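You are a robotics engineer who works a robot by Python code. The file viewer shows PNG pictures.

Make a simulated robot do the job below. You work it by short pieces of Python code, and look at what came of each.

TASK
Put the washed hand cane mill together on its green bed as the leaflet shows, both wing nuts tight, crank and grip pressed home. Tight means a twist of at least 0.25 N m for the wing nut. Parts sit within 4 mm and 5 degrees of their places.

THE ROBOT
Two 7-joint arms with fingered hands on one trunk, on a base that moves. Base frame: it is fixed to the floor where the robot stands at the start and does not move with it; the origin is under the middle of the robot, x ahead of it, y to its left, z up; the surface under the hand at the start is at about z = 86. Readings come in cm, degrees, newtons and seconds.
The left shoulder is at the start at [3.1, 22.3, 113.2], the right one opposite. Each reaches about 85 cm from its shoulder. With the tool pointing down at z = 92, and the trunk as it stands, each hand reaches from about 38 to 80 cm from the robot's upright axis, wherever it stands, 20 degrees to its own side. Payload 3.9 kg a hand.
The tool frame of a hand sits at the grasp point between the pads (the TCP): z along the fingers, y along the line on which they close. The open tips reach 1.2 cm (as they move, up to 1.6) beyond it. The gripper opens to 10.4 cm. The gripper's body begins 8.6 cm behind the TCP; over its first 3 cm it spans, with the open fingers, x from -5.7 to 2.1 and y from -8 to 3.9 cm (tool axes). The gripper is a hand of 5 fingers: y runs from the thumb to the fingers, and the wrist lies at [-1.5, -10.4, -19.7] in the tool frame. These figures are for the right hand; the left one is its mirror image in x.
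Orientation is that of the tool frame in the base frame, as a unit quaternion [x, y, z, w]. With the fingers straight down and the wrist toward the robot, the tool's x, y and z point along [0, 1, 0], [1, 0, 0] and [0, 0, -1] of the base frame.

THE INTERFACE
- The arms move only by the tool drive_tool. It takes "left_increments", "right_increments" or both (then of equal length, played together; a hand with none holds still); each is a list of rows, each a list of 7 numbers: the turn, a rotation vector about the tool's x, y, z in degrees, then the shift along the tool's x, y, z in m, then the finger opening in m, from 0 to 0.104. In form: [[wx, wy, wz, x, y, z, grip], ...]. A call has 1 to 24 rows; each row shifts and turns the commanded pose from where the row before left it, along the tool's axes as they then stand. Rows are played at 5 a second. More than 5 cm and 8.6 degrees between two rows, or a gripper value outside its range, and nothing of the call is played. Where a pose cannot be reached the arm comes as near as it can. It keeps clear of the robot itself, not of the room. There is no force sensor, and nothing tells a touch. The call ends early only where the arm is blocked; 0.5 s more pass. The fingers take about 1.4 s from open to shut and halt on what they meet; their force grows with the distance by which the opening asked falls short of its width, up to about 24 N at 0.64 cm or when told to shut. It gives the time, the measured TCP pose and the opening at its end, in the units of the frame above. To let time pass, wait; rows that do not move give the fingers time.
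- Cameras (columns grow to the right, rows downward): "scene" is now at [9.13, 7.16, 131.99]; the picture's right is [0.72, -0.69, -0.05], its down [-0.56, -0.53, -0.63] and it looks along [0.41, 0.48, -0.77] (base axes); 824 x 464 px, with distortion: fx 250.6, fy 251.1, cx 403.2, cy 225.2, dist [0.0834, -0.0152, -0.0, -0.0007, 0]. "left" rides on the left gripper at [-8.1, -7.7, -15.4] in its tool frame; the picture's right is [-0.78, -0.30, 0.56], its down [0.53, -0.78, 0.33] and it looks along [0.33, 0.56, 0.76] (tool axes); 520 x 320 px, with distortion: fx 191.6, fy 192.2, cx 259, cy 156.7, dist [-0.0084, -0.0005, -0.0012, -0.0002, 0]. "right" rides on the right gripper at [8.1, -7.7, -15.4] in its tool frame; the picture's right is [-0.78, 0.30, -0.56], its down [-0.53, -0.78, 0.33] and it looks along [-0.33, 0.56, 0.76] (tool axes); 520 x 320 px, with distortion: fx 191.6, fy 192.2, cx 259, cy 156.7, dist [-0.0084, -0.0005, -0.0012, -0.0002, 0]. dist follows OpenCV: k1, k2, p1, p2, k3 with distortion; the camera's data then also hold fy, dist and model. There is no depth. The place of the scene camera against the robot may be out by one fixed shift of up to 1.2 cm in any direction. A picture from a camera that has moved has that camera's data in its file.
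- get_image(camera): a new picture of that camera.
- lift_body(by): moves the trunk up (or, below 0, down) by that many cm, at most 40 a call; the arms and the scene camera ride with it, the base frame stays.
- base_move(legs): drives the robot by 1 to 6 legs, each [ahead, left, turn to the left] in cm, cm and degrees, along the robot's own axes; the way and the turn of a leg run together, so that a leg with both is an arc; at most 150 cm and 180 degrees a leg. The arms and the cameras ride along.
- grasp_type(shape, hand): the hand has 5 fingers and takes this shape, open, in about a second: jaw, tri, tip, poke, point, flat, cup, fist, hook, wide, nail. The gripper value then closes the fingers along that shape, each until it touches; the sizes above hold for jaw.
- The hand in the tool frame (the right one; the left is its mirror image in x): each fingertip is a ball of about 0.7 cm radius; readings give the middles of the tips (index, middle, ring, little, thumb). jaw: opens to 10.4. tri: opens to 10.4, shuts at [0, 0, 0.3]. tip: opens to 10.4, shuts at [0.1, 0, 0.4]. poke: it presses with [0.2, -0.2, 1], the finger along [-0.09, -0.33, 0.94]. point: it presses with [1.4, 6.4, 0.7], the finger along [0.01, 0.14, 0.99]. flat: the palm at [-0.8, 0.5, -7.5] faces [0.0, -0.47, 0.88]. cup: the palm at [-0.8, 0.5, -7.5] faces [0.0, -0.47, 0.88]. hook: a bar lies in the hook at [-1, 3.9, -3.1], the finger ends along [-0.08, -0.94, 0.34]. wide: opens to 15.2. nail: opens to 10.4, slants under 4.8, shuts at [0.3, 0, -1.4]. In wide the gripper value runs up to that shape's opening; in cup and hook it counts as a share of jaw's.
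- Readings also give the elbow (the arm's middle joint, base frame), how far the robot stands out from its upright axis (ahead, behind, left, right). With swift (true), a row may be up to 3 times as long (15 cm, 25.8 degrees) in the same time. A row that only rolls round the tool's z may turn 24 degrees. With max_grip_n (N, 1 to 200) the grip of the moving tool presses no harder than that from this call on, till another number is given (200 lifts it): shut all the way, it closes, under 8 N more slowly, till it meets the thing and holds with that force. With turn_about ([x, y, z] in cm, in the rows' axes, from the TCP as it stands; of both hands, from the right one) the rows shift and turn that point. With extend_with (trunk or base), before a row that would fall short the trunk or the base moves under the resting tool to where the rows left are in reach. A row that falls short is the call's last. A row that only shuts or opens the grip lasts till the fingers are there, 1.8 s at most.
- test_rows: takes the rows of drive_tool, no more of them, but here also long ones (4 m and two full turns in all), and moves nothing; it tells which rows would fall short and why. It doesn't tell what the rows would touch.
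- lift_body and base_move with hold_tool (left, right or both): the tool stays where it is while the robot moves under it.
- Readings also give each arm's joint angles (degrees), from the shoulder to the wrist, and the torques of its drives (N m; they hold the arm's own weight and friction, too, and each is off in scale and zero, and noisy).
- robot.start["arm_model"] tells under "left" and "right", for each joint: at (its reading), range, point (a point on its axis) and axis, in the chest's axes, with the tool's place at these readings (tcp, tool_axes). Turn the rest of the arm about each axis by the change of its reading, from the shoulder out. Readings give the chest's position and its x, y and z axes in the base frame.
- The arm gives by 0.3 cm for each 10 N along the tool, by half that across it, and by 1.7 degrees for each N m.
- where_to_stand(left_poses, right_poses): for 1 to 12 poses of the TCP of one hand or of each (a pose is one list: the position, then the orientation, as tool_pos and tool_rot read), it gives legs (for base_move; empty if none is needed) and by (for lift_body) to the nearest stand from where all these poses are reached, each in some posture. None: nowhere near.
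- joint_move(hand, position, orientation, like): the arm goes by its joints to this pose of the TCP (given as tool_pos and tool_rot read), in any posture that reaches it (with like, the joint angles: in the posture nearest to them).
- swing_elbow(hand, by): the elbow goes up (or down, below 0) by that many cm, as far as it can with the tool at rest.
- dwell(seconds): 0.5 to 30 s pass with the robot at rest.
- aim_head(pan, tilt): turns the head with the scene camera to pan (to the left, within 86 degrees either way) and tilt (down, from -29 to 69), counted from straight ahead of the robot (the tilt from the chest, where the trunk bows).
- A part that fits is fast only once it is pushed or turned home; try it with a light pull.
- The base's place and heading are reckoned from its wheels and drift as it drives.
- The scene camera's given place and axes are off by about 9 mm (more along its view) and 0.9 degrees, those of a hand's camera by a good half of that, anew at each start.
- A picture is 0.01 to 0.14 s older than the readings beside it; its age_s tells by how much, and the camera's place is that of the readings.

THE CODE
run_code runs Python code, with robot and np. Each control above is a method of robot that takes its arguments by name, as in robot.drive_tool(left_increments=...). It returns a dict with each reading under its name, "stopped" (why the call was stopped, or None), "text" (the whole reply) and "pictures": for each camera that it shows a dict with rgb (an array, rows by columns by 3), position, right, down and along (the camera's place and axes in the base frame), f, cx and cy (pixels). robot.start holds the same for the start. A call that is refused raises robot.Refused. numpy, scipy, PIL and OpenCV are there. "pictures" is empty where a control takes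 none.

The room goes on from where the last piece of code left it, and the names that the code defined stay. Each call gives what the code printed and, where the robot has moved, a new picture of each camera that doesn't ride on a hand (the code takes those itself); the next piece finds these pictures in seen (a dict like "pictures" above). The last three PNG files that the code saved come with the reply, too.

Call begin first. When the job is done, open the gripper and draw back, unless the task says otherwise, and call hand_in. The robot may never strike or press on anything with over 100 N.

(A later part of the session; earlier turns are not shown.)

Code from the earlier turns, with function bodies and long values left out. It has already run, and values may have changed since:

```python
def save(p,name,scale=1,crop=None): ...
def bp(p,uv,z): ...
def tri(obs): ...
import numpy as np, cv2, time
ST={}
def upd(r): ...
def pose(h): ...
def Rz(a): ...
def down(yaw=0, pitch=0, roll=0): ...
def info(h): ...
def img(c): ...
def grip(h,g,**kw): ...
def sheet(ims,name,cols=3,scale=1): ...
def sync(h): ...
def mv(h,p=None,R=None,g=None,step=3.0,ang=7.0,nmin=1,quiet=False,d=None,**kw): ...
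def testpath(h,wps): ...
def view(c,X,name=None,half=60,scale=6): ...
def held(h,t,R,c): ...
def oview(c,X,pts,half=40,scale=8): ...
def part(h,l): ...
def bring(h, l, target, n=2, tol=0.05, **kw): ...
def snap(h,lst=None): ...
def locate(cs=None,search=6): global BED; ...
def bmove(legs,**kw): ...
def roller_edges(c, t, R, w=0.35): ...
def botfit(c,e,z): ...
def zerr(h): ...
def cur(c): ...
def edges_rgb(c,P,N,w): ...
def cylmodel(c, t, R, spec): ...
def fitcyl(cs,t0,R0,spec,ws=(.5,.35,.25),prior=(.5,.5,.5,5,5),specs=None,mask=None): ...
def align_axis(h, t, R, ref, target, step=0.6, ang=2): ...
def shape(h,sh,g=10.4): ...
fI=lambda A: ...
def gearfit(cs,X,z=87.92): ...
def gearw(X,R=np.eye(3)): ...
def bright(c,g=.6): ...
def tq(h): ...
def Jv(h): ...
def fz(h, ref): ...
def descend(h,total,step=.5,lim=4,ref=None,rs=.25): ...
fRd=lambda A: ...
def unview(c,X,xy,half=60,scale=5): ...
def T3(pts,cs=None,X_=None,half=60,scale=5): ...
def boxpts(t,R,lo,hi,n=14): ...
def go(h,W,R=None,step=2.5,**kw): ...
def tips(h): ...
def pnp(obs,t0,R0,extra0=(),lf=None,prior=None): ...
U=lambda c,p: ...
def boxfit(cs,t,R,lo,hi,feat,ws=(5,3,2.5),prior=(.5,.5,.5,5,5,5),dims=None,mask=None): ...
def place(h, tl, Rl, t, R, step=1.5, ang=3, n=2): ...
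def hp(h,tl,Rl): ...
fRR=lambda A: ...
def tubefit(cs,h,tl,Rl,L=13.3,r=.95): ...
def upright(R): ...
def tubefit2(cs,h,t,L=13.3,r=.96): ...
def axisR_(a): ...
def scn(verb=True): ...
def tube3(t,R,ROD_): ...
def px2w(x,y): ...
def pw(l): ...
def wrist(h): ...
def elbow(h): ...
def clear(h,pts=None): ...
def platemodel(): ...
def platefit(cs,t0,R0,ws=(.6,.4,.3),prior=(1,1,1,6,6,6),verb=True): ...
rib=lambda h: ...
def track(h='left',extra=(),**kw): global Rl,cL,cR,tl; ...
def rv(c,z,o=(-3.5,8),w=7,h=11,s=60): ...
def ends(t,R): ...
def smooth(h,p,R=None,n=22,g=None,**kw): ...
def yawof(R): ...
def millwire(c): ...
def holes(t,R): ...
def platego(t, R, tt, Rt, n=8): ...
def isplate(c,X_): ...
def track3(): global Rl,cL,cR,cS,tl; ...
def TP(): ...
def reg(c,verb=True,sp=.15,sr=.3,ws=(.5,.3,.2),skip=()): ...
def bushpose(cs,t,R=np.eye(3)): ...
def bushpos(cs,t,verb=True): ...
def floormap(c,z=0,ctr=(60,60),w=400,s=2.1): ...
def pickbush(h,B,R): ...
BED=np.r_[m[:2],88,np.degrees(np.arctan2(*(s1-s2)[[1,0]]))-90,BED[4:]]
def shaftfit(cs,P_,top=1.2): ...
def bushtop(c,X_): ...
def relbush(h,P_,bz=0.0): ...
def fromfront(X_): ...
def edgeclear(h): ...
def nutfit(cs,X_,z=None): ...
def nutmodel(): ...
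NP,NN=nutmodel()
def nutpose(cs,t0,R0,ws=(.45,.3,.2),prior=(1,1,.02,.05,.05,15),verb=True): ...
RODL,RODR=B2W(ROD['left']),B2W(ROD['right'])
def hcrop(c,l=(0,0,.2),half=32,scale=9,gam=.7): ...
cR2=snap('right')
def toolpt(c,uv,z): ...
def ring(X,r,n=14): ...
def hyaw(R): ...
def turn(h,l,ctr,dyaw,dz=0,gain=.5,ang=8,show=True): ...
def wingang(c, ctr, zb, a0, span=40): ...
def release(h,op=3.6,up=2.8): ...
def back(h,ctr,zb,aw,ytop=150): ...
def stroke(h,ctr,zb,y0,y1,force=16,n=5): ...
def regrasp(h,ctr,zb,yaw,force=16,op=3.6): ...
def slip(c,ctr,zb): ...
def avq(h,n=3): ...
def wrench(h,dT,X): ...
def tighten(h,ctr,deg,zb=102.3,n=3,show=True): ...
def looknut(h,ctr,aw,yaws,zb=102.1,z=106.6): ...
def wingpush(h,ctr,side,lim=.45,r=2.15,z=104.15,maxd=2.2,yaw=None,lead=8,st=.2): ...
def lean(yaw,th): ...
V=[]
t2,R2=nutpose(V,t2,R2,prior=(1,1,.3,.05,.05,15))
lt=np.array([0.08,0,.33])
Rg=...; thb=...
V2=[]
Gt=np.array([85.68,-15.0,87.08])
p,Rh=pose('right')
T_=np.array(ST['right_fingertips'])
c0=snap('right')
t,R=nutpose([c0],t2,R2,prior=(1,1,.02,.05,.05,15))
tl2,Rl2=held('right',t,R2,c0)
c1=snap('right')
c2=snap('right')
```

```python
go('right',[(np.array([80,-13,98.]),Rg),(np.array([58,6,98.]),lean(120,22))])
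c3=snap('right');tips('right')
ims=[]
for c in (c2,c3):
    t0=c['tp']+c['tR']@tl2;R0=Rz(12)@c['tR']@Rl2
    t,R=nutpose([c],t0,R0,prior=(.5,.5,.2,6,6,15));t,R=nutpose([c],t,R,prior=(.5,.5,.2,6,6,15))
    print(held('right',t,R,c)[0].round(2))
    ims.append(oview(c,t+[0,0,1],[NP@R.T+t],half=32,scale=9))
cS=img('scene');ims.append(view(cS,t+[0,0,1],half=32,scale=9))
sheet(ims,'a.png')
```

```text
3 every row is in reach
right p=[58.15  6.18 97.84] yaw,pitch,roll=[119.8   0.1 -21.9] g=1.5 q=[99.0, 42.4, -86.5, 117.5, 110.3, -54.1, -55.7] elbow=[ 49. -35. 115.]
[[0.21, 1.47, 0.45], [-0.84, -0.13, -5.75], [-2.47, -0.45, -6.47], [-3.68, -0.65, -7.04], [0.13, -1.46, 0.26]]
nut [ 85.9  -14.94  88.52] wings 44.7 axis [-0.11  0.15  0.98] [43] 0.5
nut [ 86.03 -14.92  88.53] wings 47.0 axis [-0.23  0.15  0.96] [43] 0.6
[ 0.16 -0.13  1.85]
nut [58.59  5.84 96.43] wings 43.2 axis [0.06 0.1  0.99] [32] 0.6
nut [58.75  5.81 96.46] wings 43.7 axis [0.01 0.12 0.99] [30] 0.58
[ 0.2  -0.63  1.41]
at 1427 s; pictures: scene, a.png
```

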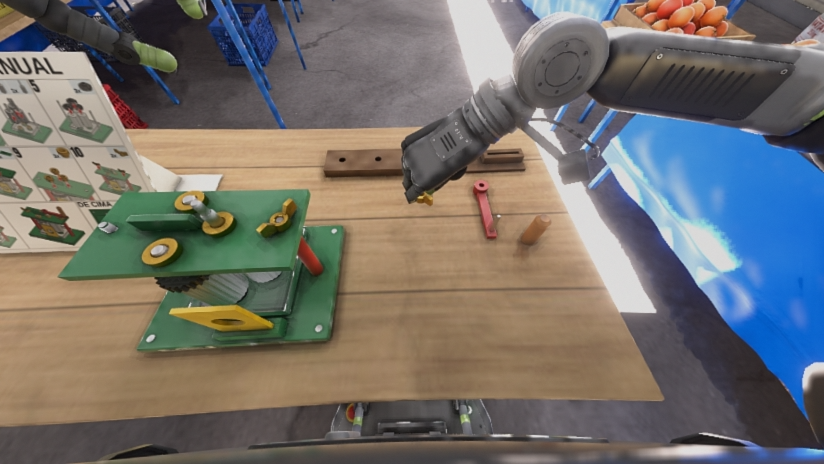

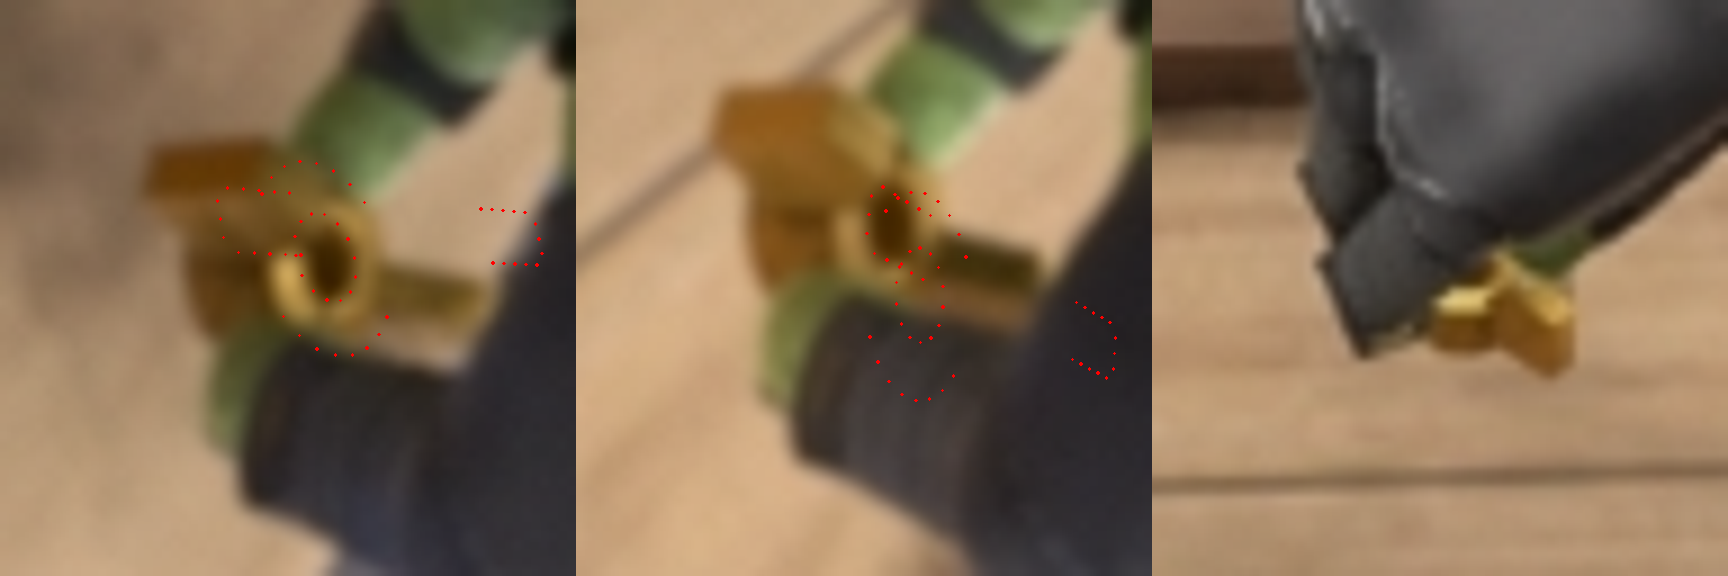

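```python
go('right',[(np.array([56,7,89.5]),lean(120,22))])
bring('right',lt,np.array([56,7,87.7]))
F=descend('right',1.0,step=.2,lim=2.5,rs=.2);print(part('right',lt))
c4=snap('right')
grip('right',2.6);grip('right',3.8);c5=snap('right')
mv('right',d=[0,0,3.5],step=.8,quiet=True)
V=[];snap('right',V)
go('right',[(np.array([56,7,92.]),down(125,0,0))]);snap('right',V)
go('right',[(np.array([56,7,92.]),down(90,0,0))]);snap('right',V)
X=np.array([56,7,87.3])
sheet([view(c,X,half=45,scale=6) for c in V],'a.png');sheet([hcrop(c4),hcrop(c5)],'b.png',cols=2)
```

```text
1 every row is in reach
right p=[56.08  7.04 89.5 ] yaw,pitch,roll=[119.8   0.1 -22. ] g=1.44 q=[91.4, 41.9, -93.9, 121.4, 97.2, -45.1, -52.7] elbow=[ 49. -35. 111.]
at [55.96  6.77 87.8 ] off [-0.04 -0.23  0.1 ]
  z=87.98 lag=0.04 F=0.8 g=1.44
  z=87.72 lag=-0.02 F=0.9 g=1.44
  z=87.72 lag=0.18 F=0.8 g=1.44
  z=87.40 lag=0.06 F=2.3 g=1.45
  z=87.44 lag=0.30 F=4.4 g=1.43
[55.91  6.92 87.1 ]
1 every row is in reach
right p=[56.12  7.21 91.79] yaw,pitch,roll=[125.2  -0.3   0. ] g=3.88 q=[95.5, 30.2, -91.7, 102.9, 121.1, -67.1, -58.9] elbow=[ 53. -29. 113.]
2 every row is in reach
right p=[56.07  7.17 91.83] yaw,pitch,roll=[89.8  0.   0.2] g=3.88 q=[102.0, 37.6, -99.6, 117.6, 101.2, -46.5, -13.8] elbow=[ 50. -32. 115.]
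at 1441 s; pictures: scene, a.png, b.png
```

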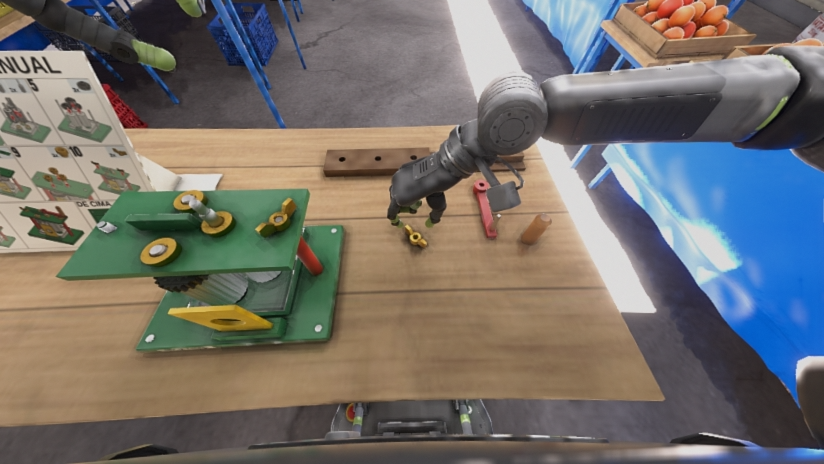

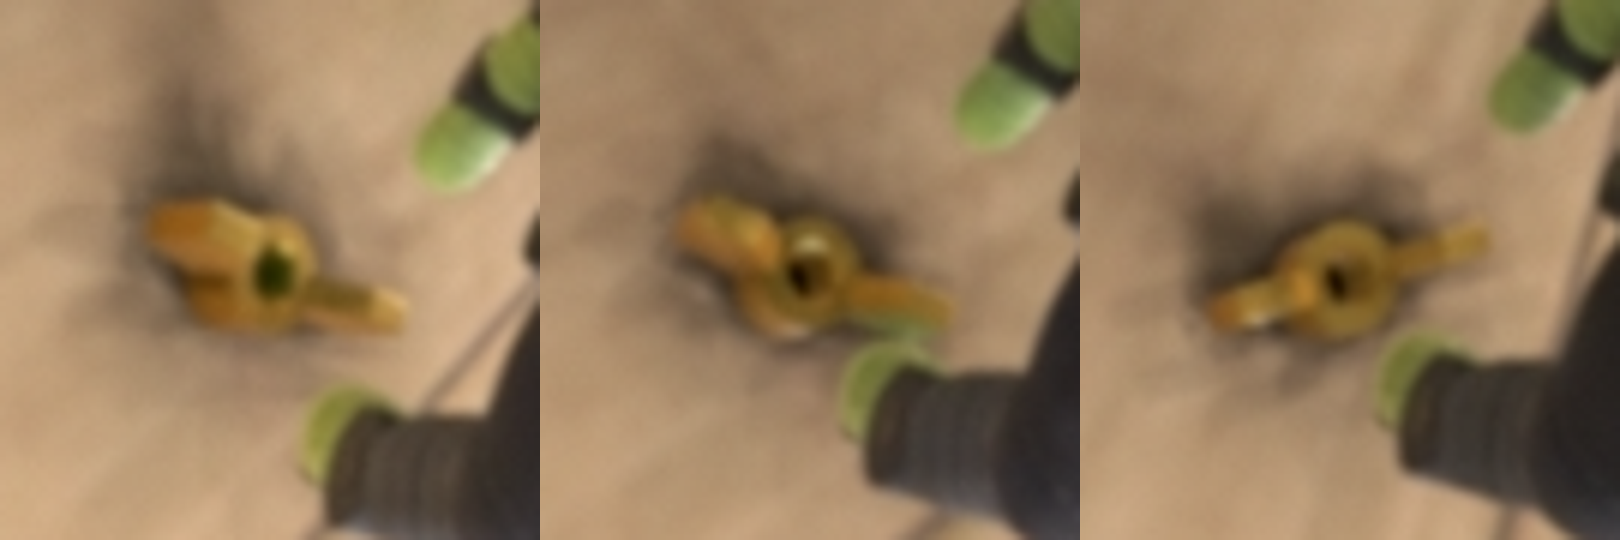

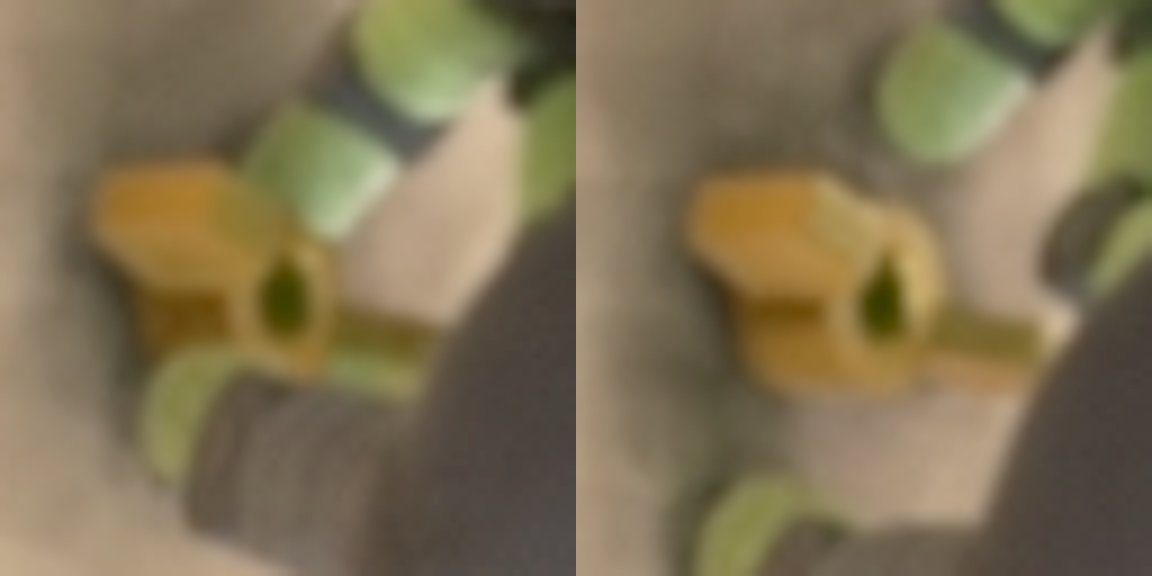

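```python
Xh=T3([(272,272),(272,268),(265,278)],V,X,45,6);print(Xh)
t2,R2=nutpose(V,np.r_[Xh[0][:2],86.05],Rz(42-90),prior=(1,1,.15,.05,.05,15))
t2,R2=nutpose(V,t2,R2,prior=(1,1,.15,.05,.05,15));a2=yawof(R2)+90
ims=[oview(c,t2+[0,0,1],[NP@R2.T+t2],half=32,scale=7) for c in V]
G=np.r_[t2[:2],87.4];lg=np.array([0.08,-0.05,0])
go('right',[(G+[0,0,2.5],down(a2+90,0,0))])
bring('right',lg,G+[0,0,2.0]);mv('right',d=[0,0,-1.5],step=.6,quiet=True);bring('right',lg,G+[0,0,.05])
grip('right',2.9)
c0=snap('right');t,R=nutpose([c0],t2,R2,prior=(1,1,.02,.05,.05,15));print(held('right',t,R,c0)[0].round(2));tips('right')
p,Rh=pose('right');T_=np.array(ST['right_fingertips'])
sheet(ims+[oview(c0,t2+[0,0,1],[NP@R.T+t,T_[[0,4]]@Rh.T+p],half=32,scale=7)],'a.png',cols=4)
```

```text
(array([55.79,  6.84, 87.46]), [array([-0.1 , -0.18]), array([-0.38, -0.02]), array([ 0.53, -0.09])])
nut [55.93  6.86 85.9 ] wings 39.1 axis [0. 0. 1.] [56, 55, 56] 0.58
nut [55.95  6.86 85.9 ] wings 39.1 axis [0. 0. 1.] [56, 55, 56] 0.58
2 every row is in reach
right p=[56.02  7.05 89.65] yaw,pitch,roll=[129.    0.1   0.1] g=3.88 q=[93.1, 29.4, -93.1, 101.3, 120.9, -67.6, -64.1] elbow=[ 52. -28. 111.]
at [55.9   6.88 89.36] off [-0.04  0.02 -0.04]
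at [55.96  6.81 87.53] off [ 0.02 -0.05  0.08]
nut [55.8   6.66 85.9 ] wings 47.4 axis [0. 0. 1.] [44] 0.58
[ 0.28 -0.06  1.64]
[[0.13, 1.84, 0.33], [-0.86, -0.34, -4.7], [-2.56, -0.7, -5.59], [-3.61, -0.86, -6.31], [0.03, -2.06, 0.24]]
at 1447 s; pictures: scene, a.png
```

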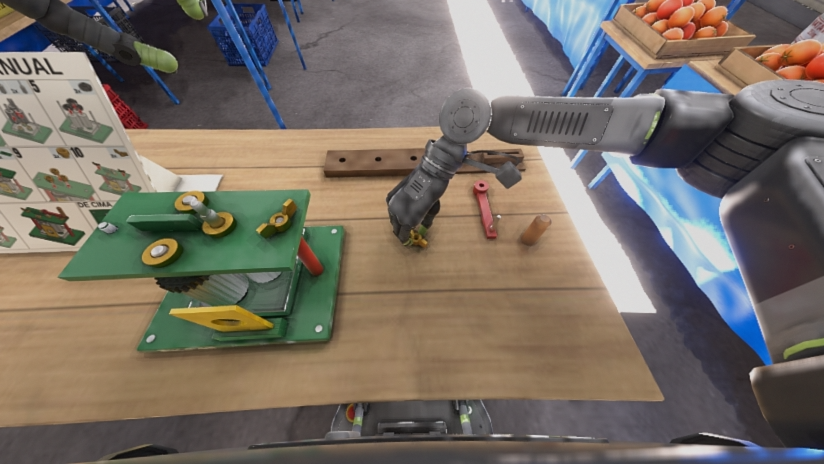

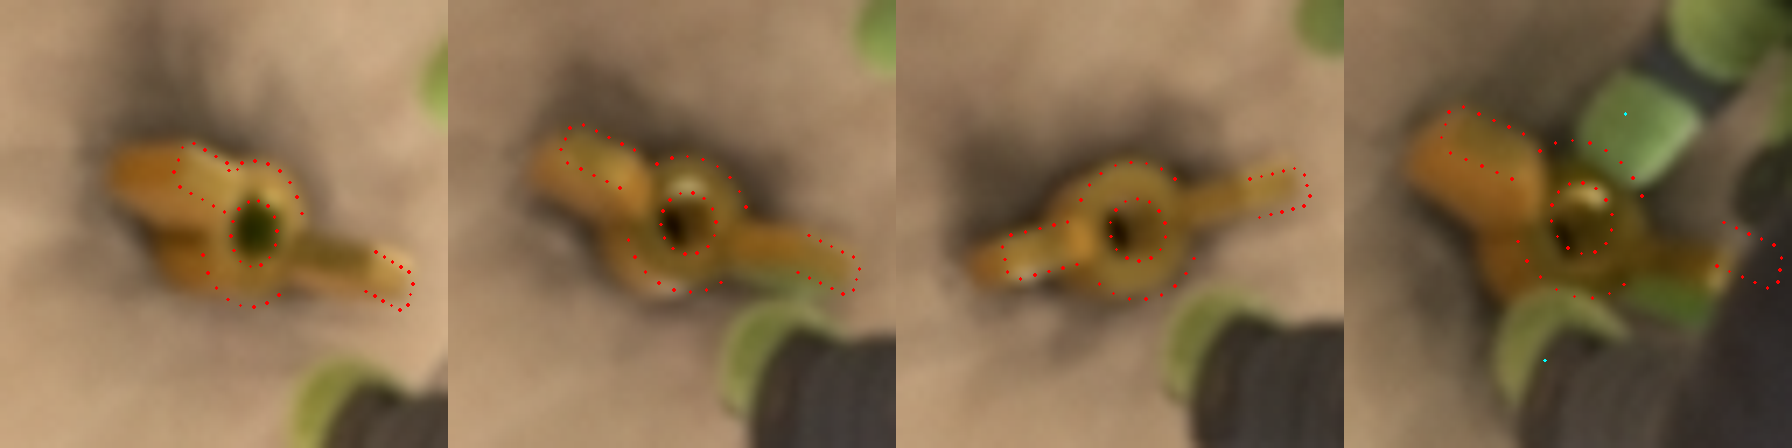

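```python
mv('right',d=pose('right')[1][:,0]*.15+[0,0,-.12],quiet=True)
c0=snap('right')
grip('right',0,max_grip_n=16)
c1=snap('right');tips('right')
mv('right',d=[0,0,3],step=.8,quiet=True)
c2=snap('right');tips('right');print(info('right'))
go('right',[(np.array([56,6,114.]),down(129,0,0))])
c3=snap('right')
sheet([hcrop(c,scale=7) for c in (c0,c1,c2,c3)],'a.png',cols=4)
```

```text
[[0.33, 1.33, 0.39], [-0.87, -0.42, -4.9], [-2.51, -0.74, -5.69], [-3.51, -0.78, -6.45], [-0.09, -1.67, 0.26]]
[[-0.01, 1.33, 0.46], [-0.89, -0.19, -5.82], [-2.5, -0.53, -6.44], [-3.68, -0.61, -7.03], [0.16, -1.76, 0.33]]
right p=[55.8   6.72 90.39] yaw,pitch,roll=[129.3   0.    0.3] g=1.61 q=[93.6, 29.8, -92.7, 101.7, 121.4, -68.4, -64.0] elbow=[ 53. -29. 112.]
2 every row is in reach
right p=[ 56.18   6.3  113.87] yaw,pitch,roll=[129.3   0.1   0.2] g=1.47 q=[114.8, 25.7, -78.9, 88.7, 140.5, -89.6, -55.3] elbow=[ 52. -26. 123.]
at 1452 s; pictures: scene, a.png
```

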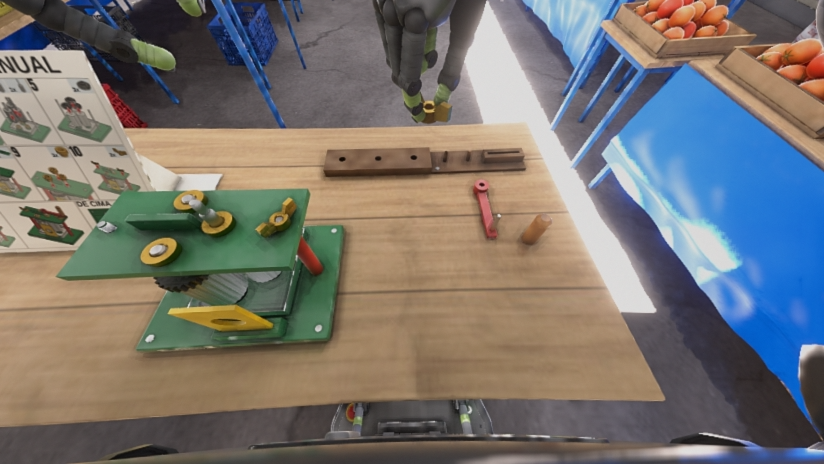

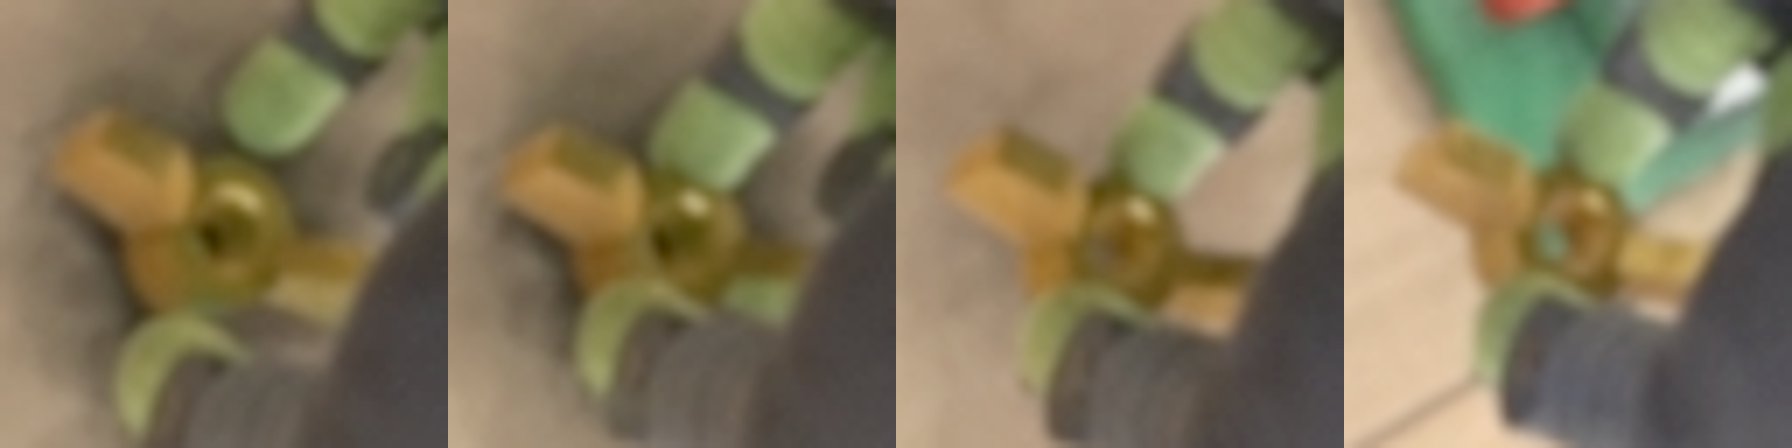

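```python
r=upd(robot.lift_body(by=13.5,hold_tool='both'));sync('left');sync('right');print(r['stopped'],r['chest position'])
cA=img('scene')
upd(robot.aim_head(pan=65,tilt=45));cB=img('scene');save(cB,'a.png')
upd(robot.aim_head(pan=0,tilt=52))
print(info('right'),info('left'),ST['stands out'])
```

```text
None [12.59, 13.57, 126.34]
right p=[ 56.     6.26 113.9 ] yaw,pitch,roll=[129.3   0.1   0.2] g=1.58 q=[98.0, 28.4, -87.8, 94.7, 130.6, -78.3, -64.0] elbow=[ 50. -28. 131.] left p=[ 57.12  28.14 120.12] yaw,pitch,roll=[-69.7  38.1  -0.2] g=4.2 q=[30.3, 75.2, -16.6, 119.0, 134.4, -48.8, -47.6] elbow=[ 27.  62. 120.] [50.4, 31.2, 61.5, 42.4]
at 1459 s; pictures: scene, a.png
```

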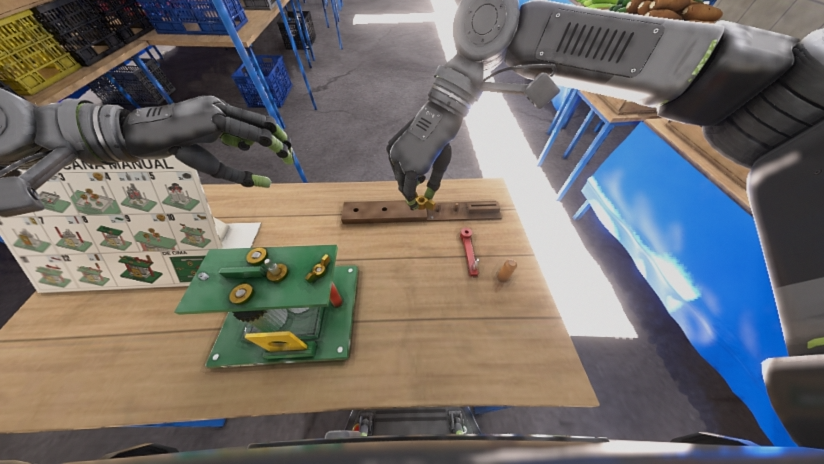

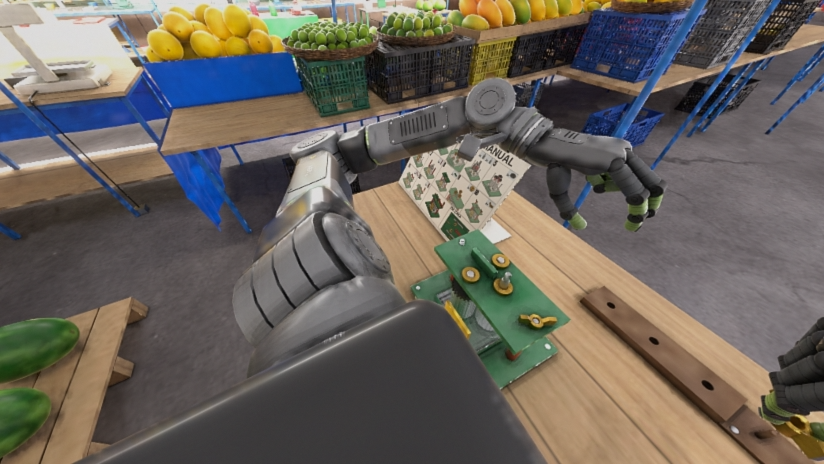

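```python
for uv,z in [((135,297),12),((100,440),12),((120,375),10),((160,153),86),((330,122),86),((225,228),0)]: print(uv,bp(cB,uv,z).round(0))
```

```text
(135, 297) [-80. 150.  12.]
(100, 440) [-77.  81.  12.]
(120, 375) [-78. 107.  10.]
(160, 153) [-30. 156.  86.]
(330, 122) [ 44. 161.  86.]
(225, 228) [-45. 205.   0.]
at 1459 s; pictures: none, as the robot has not moved
```

```python
bmove([[-12.3,39,0]])
go('left',[(np.array([44,64,114.]),down(-75,35,0))])
cL=snap('left');cR=snap('right')
print(BED)
sheet([cL,cR],'a.png',cols=2,scale=1.6)
```

```text
base [ 6.77 46.23] 0.4 None [50.4, 31.2, 61.6, 42.2]
1 every row is in reach
left p=[ 43.93  63.86 114.03] yaw,pitch,roll=[-74.9  35.2  -0.1] g=4.2 q=[29.2, 69.0, -22.1, 118.3, 128.2, -51.7, -51.4] elbow=[ 15.  99. 116.]
[48.26 34.39 88.02  0.66 23.97 17.67]
at 1463 s; pictures: scene, a.png
```

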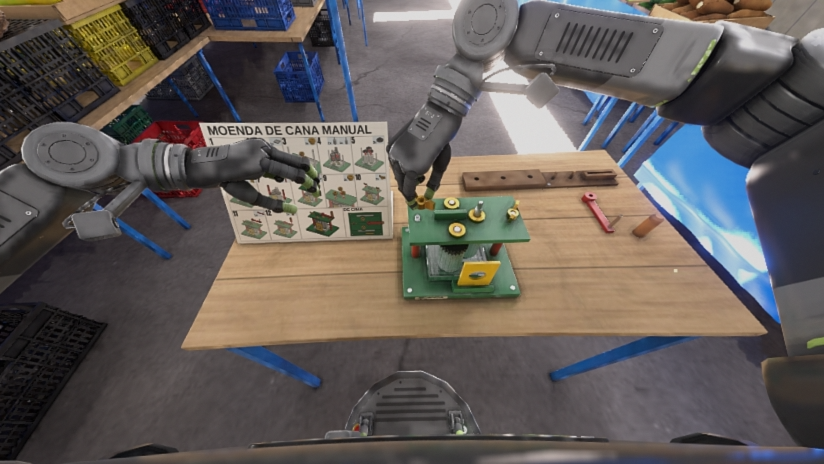

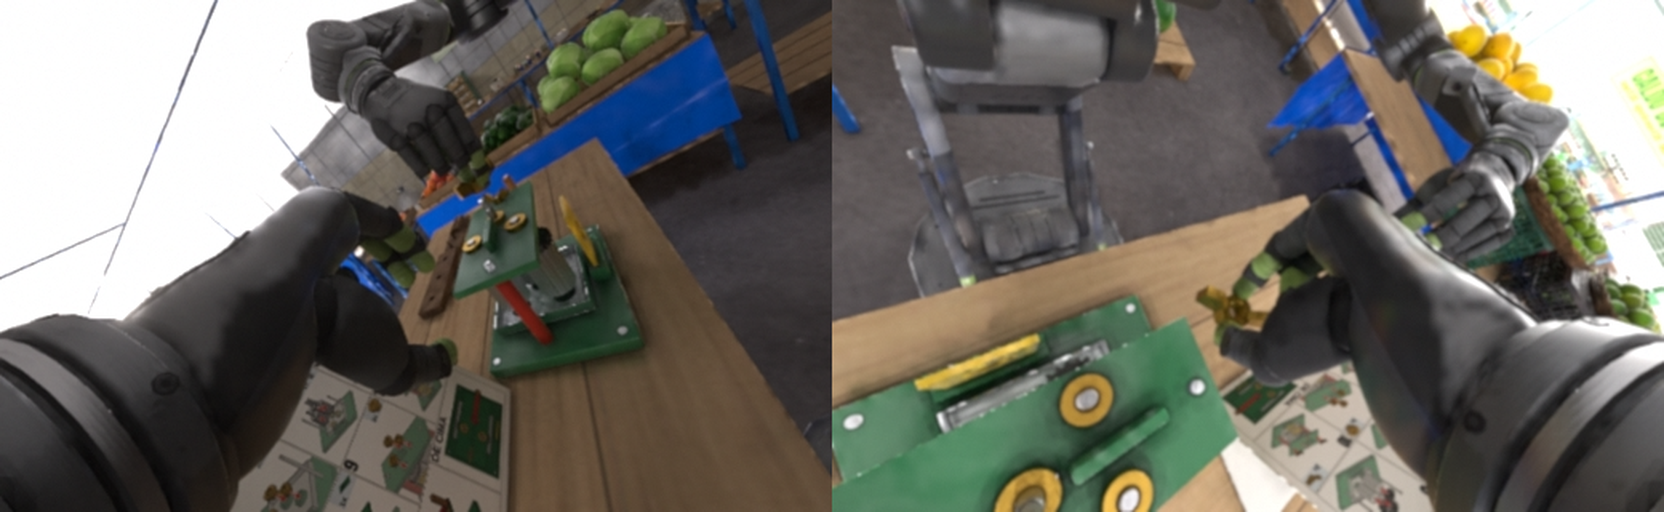

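```python
BED0=BED.copy()
def carry(X,B0,B1):
    X=np.array(X,float);return np.r_[B1[:2],0]+Rz(B1[3]-B0[3])@(X-np.r_[B0[:2],0])
locate([cL,cR],search=12)
RODL0=carry(RODL,BED0,BED);print(RODL0,tri([(cL,(490/1.6,265/1.6)),(cR,((1197-832)/1.6,386/1.6))]))
go('right',[(np.r_[RODL0[:2],109.5],down(150,0,0))])
V=[];snap('right',V)
go('left',[(np.array([47,58,111.]),down(-85,35,0))])
snap('left',V)
mv('right',np.r_[RODL0[:2],107.7],quiet=True);snap('right',V)
locate([cL,cR]+V,search=6)
RODL0=carry(RODL,BED0,BED);print(RODL0)
sheet([oview(c,RODL0+[0,0,1.5],[ring(RODL0,.42),ring(np.r_[RODL0[:2],102.05],.5)],half=36,scale=8) for c in V],'a.png')
```

```text
locate 2 views 4 marks [47.73 34.1  88.04  0.71 23.97 17.67] res 0.14
[ 48.47  44.11 103.22] (array([ 48.34,  44.21, 102.93]), [array([-0.9 ,  0.26]), array([-0.97, -1.  ])])
1 every row is in reach
right p=[ 48.58  43.92 109.44] yaw,pitch,roll=[149.9  -0.2   0.1] g=1.57 q=[92.0, 17.6, -87.7, 73.7, 127.9, -94.8, -90.9] elbow=[ 40.  16. 128.]
1 every row is in reach
left p=[ 47.01  57.84 111.22] yaw,pitch,roll=[-85.   34.9   0.1] g=4.2 q=[40.7, 52.1, -34.3, 108.0, 120.3, -60.1, -53.6] elbow=[ 23.  94. 112.]
locate 4 views 7 marks [47.86 34.22 88.06  0.74 23.97 17.67] res 0.17
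[ 48.6   44.23 103.22]
at 1466 s; pictures: scene, a.png
```

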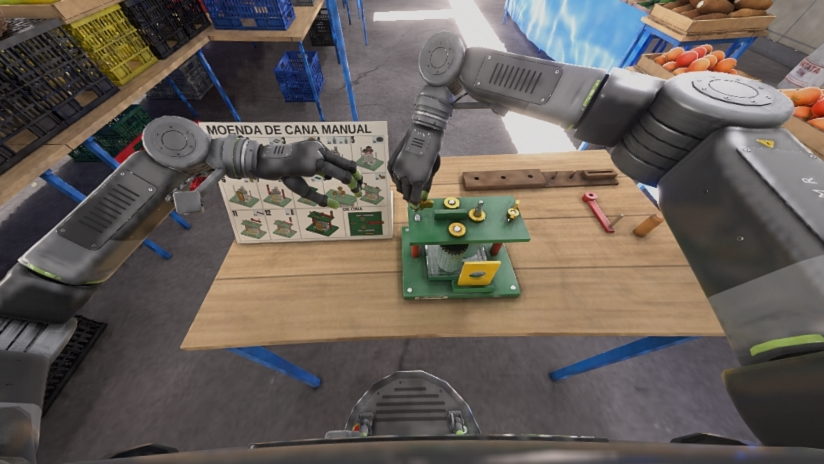

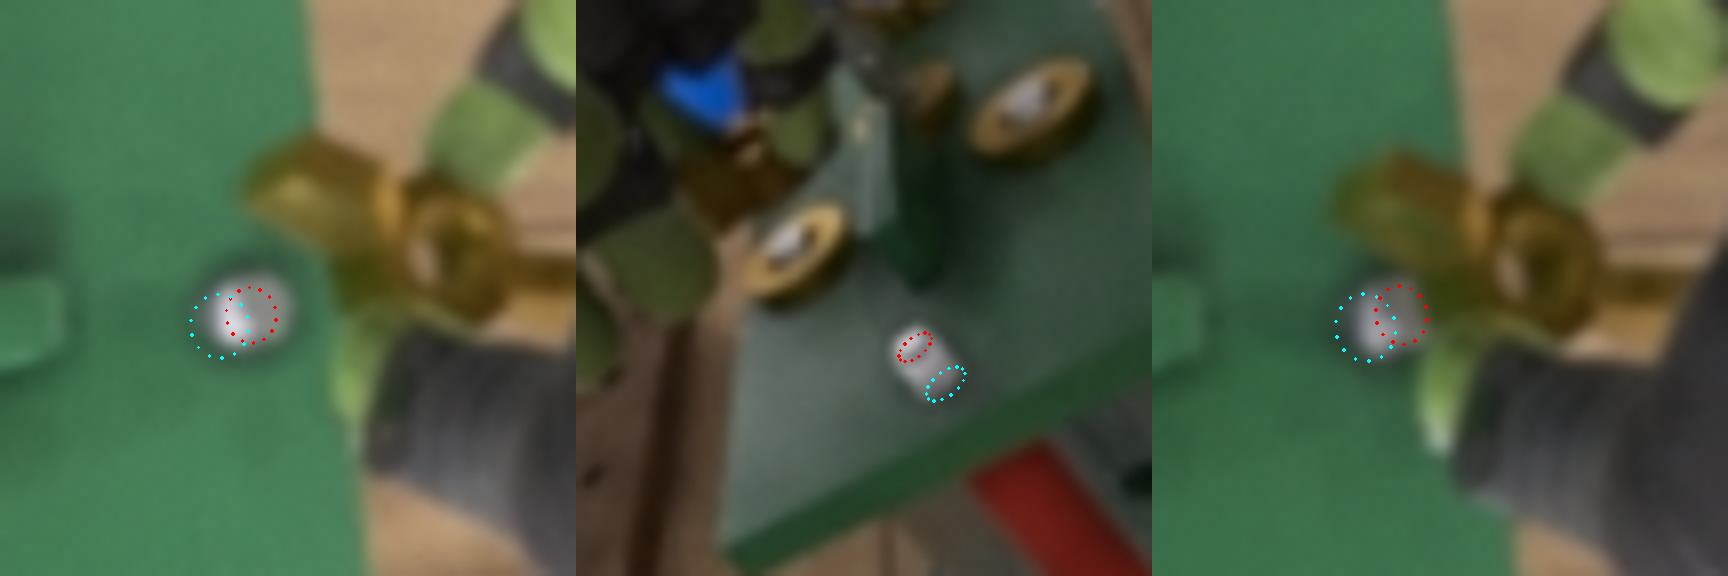

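```python
Xc=RODL0+[0,0,1.5]
ra=bp(V[0],unview(V[0],Xc,(262,308),36,8),103.22);rb=bp(V[2],unview(V[2],Xc,(255,310),36,8),103.22);print(ra,rb,T3([(262,308),(912-576,343),(255,310)],V,Xc,36,8))
for c,a,b in ((V[0],(426,262),(456,252)),(V[2],(358,262),(388,258))):
    print(toolpt(c,unview(c,Xc,a,36,8),.55),toolpt(c,unview(c,Xc,b,36,8),-.15))
tips('right')
cL=V[1];Xn=part('right',np.array([0,0,.3]))
cL=snap('left')
sheet([hcrop(cR2),hcrop(V[2]),(255*(view(cL,Xn,half=24,scale=12)/255.)**.55).astype('uint8')],'a.png')
```

```text
[ 48.5   44.42 103.22] [ 48.53  44.33 103.22] (array([ 48.54,  44.29, 103.39]), [array([-0.32,  0.23]), array([ 0.1 , -0.06]), array([ 0.41, -0.08])])
[-0.1  -0.15  0.55] [-0.1  -0.15 -0.15]
[ 0.14 -0.09  0.55] [ 0.11 -0.17 -0.15]
[[0.05, 1.24, 0.43], [-0.82, -0.21, -5.85], [-2.46, -0.39, -6.65], [-3.64, -0.45, -7.08], [0.0, -1.69, 0.28]]
at 1466 s; pictures: a.png
```

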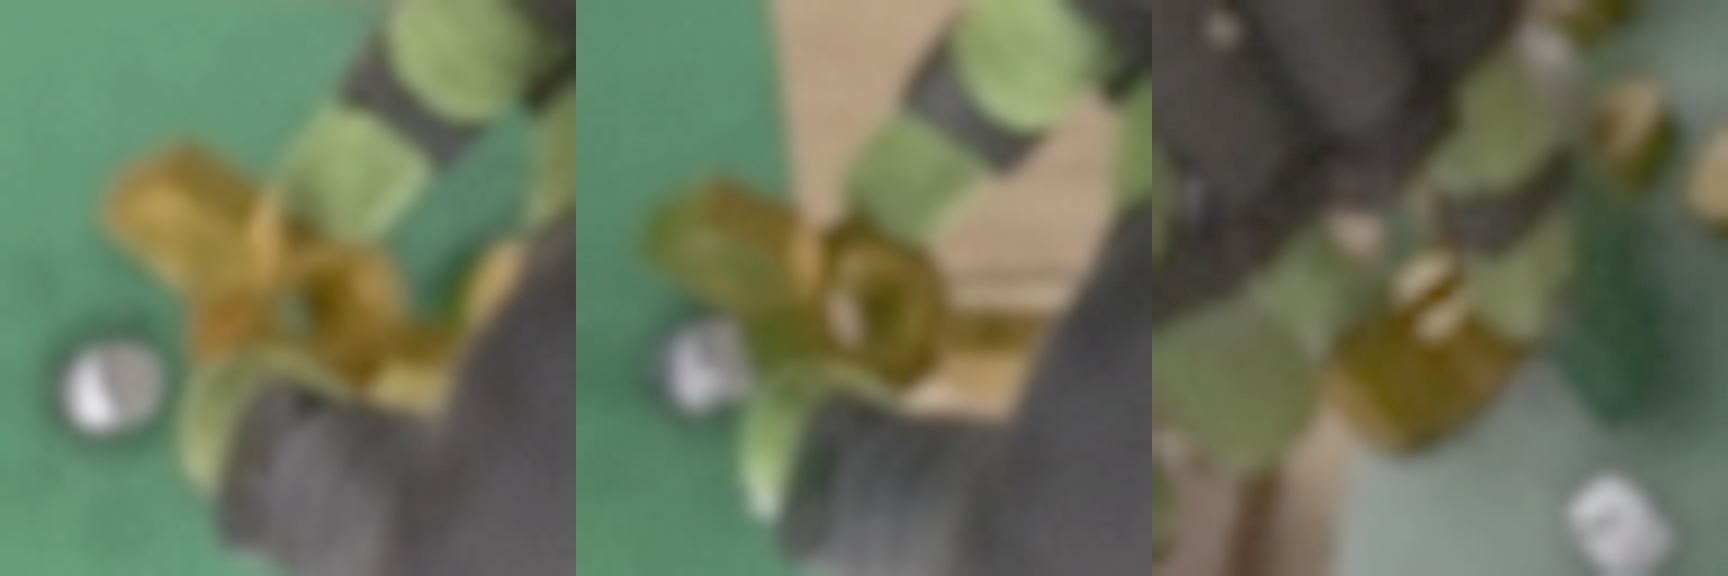

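```python
lN=np.array([.04,-.13,1.3]);CL=np.array([48.54,44.32])
mv('right',d=np.r_[CL,104.6]-part('right',lN),step=1,quiet=True)
bring('right',lN,np.r_[CL,103.75],n=3)
cA=snap('right');cLa=snap('left')
mv('right',d=[0,0,-.15],quiet=True);print(part('right',lN))
ref=tq('right')
F=descend('right',1.2,step=.2,lim=3.5,ref=ref,rs=.2)
print(part('right',lN))
cR=snap('right');cL=snap('left');Xc=np.r_[CL,103.6]
sheet([hcrop(cA,scale=7),hcrop(cR,scale=7)]+[(255*(view(c,Xc,half=20,scale=11)/255.)**.55).astype('uint8') for c in (cLa,cL)],'a.png',cols=4)
```

```text
at [ 48.52  44.4  103.71] off [-0.02  0.08 -0.04]
[ 48.52  44.37 103.57]
  z=104.64 lag=-0.03 F=-0.6 g=1.41
  z=104.40 lag=-0.07 F=-1.4 g=1.45
  z=104.36 lag=0.09 F=0.5 g=1.41
  z=104.30 lag=0.23 F=2.8 g=1.41
  z=104.31 lag=0.44 F=6.3 g=1.42
[ 48.34  44.39 103.01]
at 1473 s; pictures: scene, a.png
```

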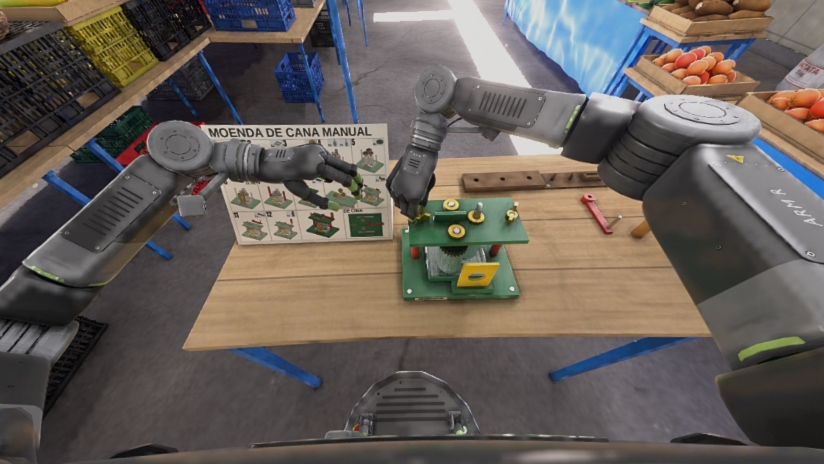

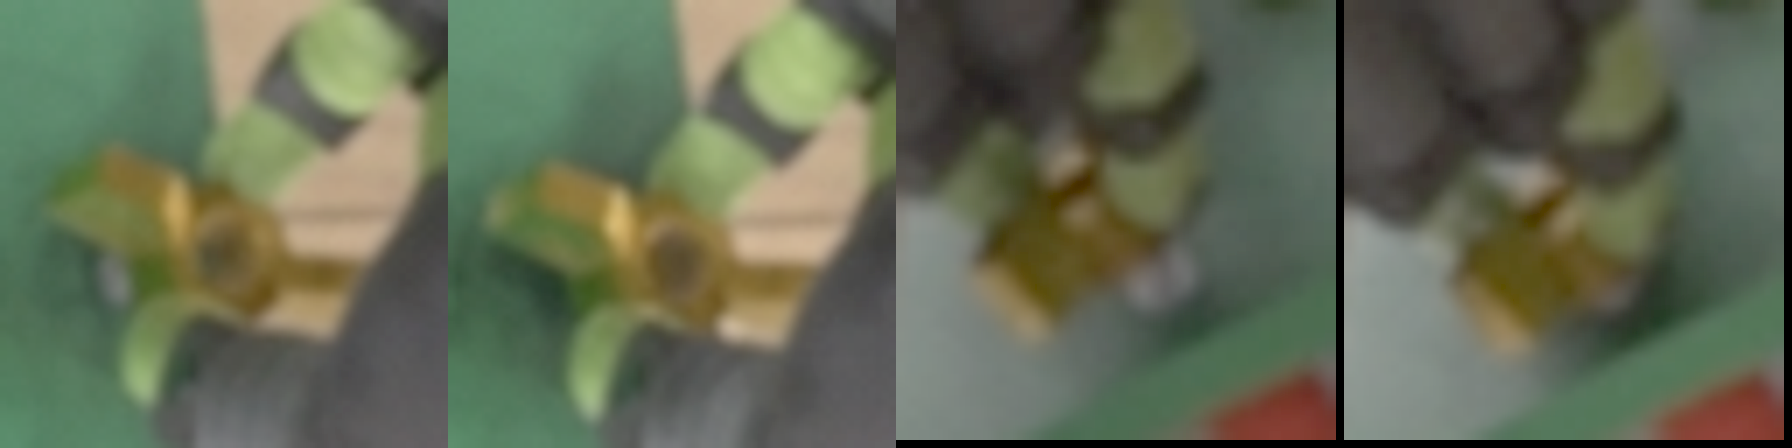

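```python
mv('right',d=[0,0,.07],quiet=True)
go('left',[(np.array([46,65,111.]),down(-85,35,0))])
CL=np.array([48.48,44.35])
S=[]
for k in range(9):
    turn('right',lN,CL,-20,gain=.3);snap('right',S)
sheet([hcrop(c,scale=5.5) for c in S],'a.png',cols=5)
```

```text
1 every row is in reach
left p=[ 46.04  64.8  111.14] yaw,pitch,roll=[-84.9  35.    0. ] g=4.2 q=[34.1, 59.6, -26.2, 105.0, 129.3, -66.8, -62.0] elbow=[ 19.  96. 114.]
yaw 130.1 lag [-0.2  0.2  0.1] at [ 48.32  44.35 102.99] err [-0.19 -0.19  0.3 ] g 1.41 tq [ 0.46  0.55 -0.12]
yaw 110.2 lag [0.2 0.2 0.2] at [ 48.5   44.29 102.96] err [-0.06 -0.26  0.27] g 1.41 tq [ 0.09  0.58 -0.08]
yaw 90.1 lag [-0.1  0.1  0.1] at [ 48.53  44.3  102.99] err [-0.03 -0.26  0.3 ] g 1.35 tq [0.75 0.36 0.11]
yaw 70.0 lag [0.2 0.2 0. ] at [ 48.52  44.36 102.88] err [-0.03 -0.22  0.19] g 1.35 tq [0.45 0.6  0.2 ]
yaw 50.2 lag [0.3 0.1 0.2] at [ 48.53  44.32 102.8 ] err [-0.   -0.26  0.11] g 1.4 tq [0.07 0.6  0.25]
yaw 29.8 lag [ 0.2  0.  -0.2] at [ 48.58  44.14 102.75] err [ 0.06 -0.45  0.06] g 1.42 tq [-0.11  0.55  0.16]
yaw 10.1 lag [ 0.2 -0.1  0.1] at [ 48.56  44.21 102.73] err [ 0.06 -0.44  0.04] g 1.42 tq [-0.22  0.69  0.22]
yaw -10.1 lag [ 0.1 -0.1 -0.1] at [ 48.54  44.29 102.93] err [ 0.07 -0.4   0.24] g 1.42 tq [-0.18  0.64  0.22]
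yaw -30.1 lag [-0.4 -0.  -0.1] at [ 48.4   44.35 102.8 ] err [-0.05 -0.34  0.11] g 1.34 tq [-0.61  0.56  0.22]
at 1484 s; pictures: scene, a.png
```

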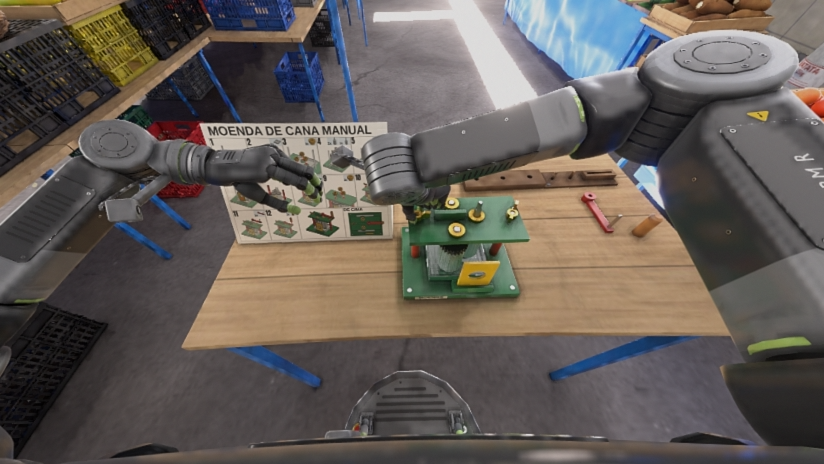

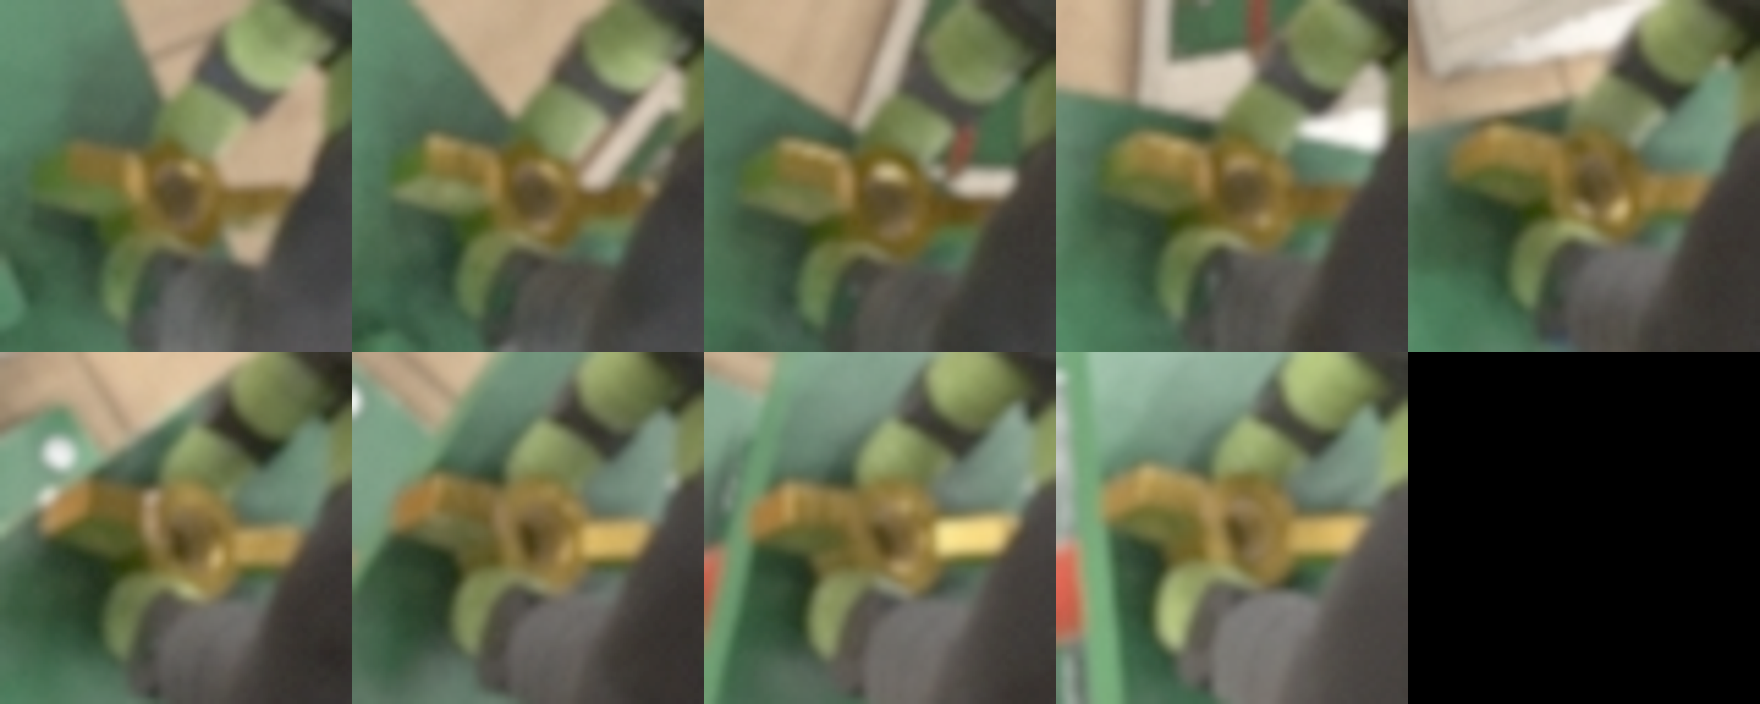

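```python
ref=tq('right');z0=zerr('right')
for k in range(5):
    mv('right',d=[0,0,.17],quiet=True);print(part('right',lN).round(2),'lag',round(zerr('right')-z0,2),'F',round(fz('right',ref),1),ST['right_grip_width'])
    if fz('right',ref)<-8.5:break
nup=k+1
cR=snap('right');cL=snap('left')
sheet([hcrop(S[-1]),hcrop(cR),(255*(view(cL,np.r_[CL,103.5],half=24,scale=12)/255.)**.55).astype('uint8')],'a.png',cols=3)
```

```text
[ 48.39  44.35 102.77] lag -0.2 F -1.7 1.43
[ 48.36  44.35 102.83] lag -0.31 F -4.4 1.43
[ 48.45  44.32 102.92] lag -0.39 F -5.4 1.43
[ 48.44  44.31 102.96] lag -0.52 F -6.5 1.44
[ 48.44  44.36 102.99] lag -0.66 F -7.4 1.44
at 1487 s; pictures: scene, a.png
```

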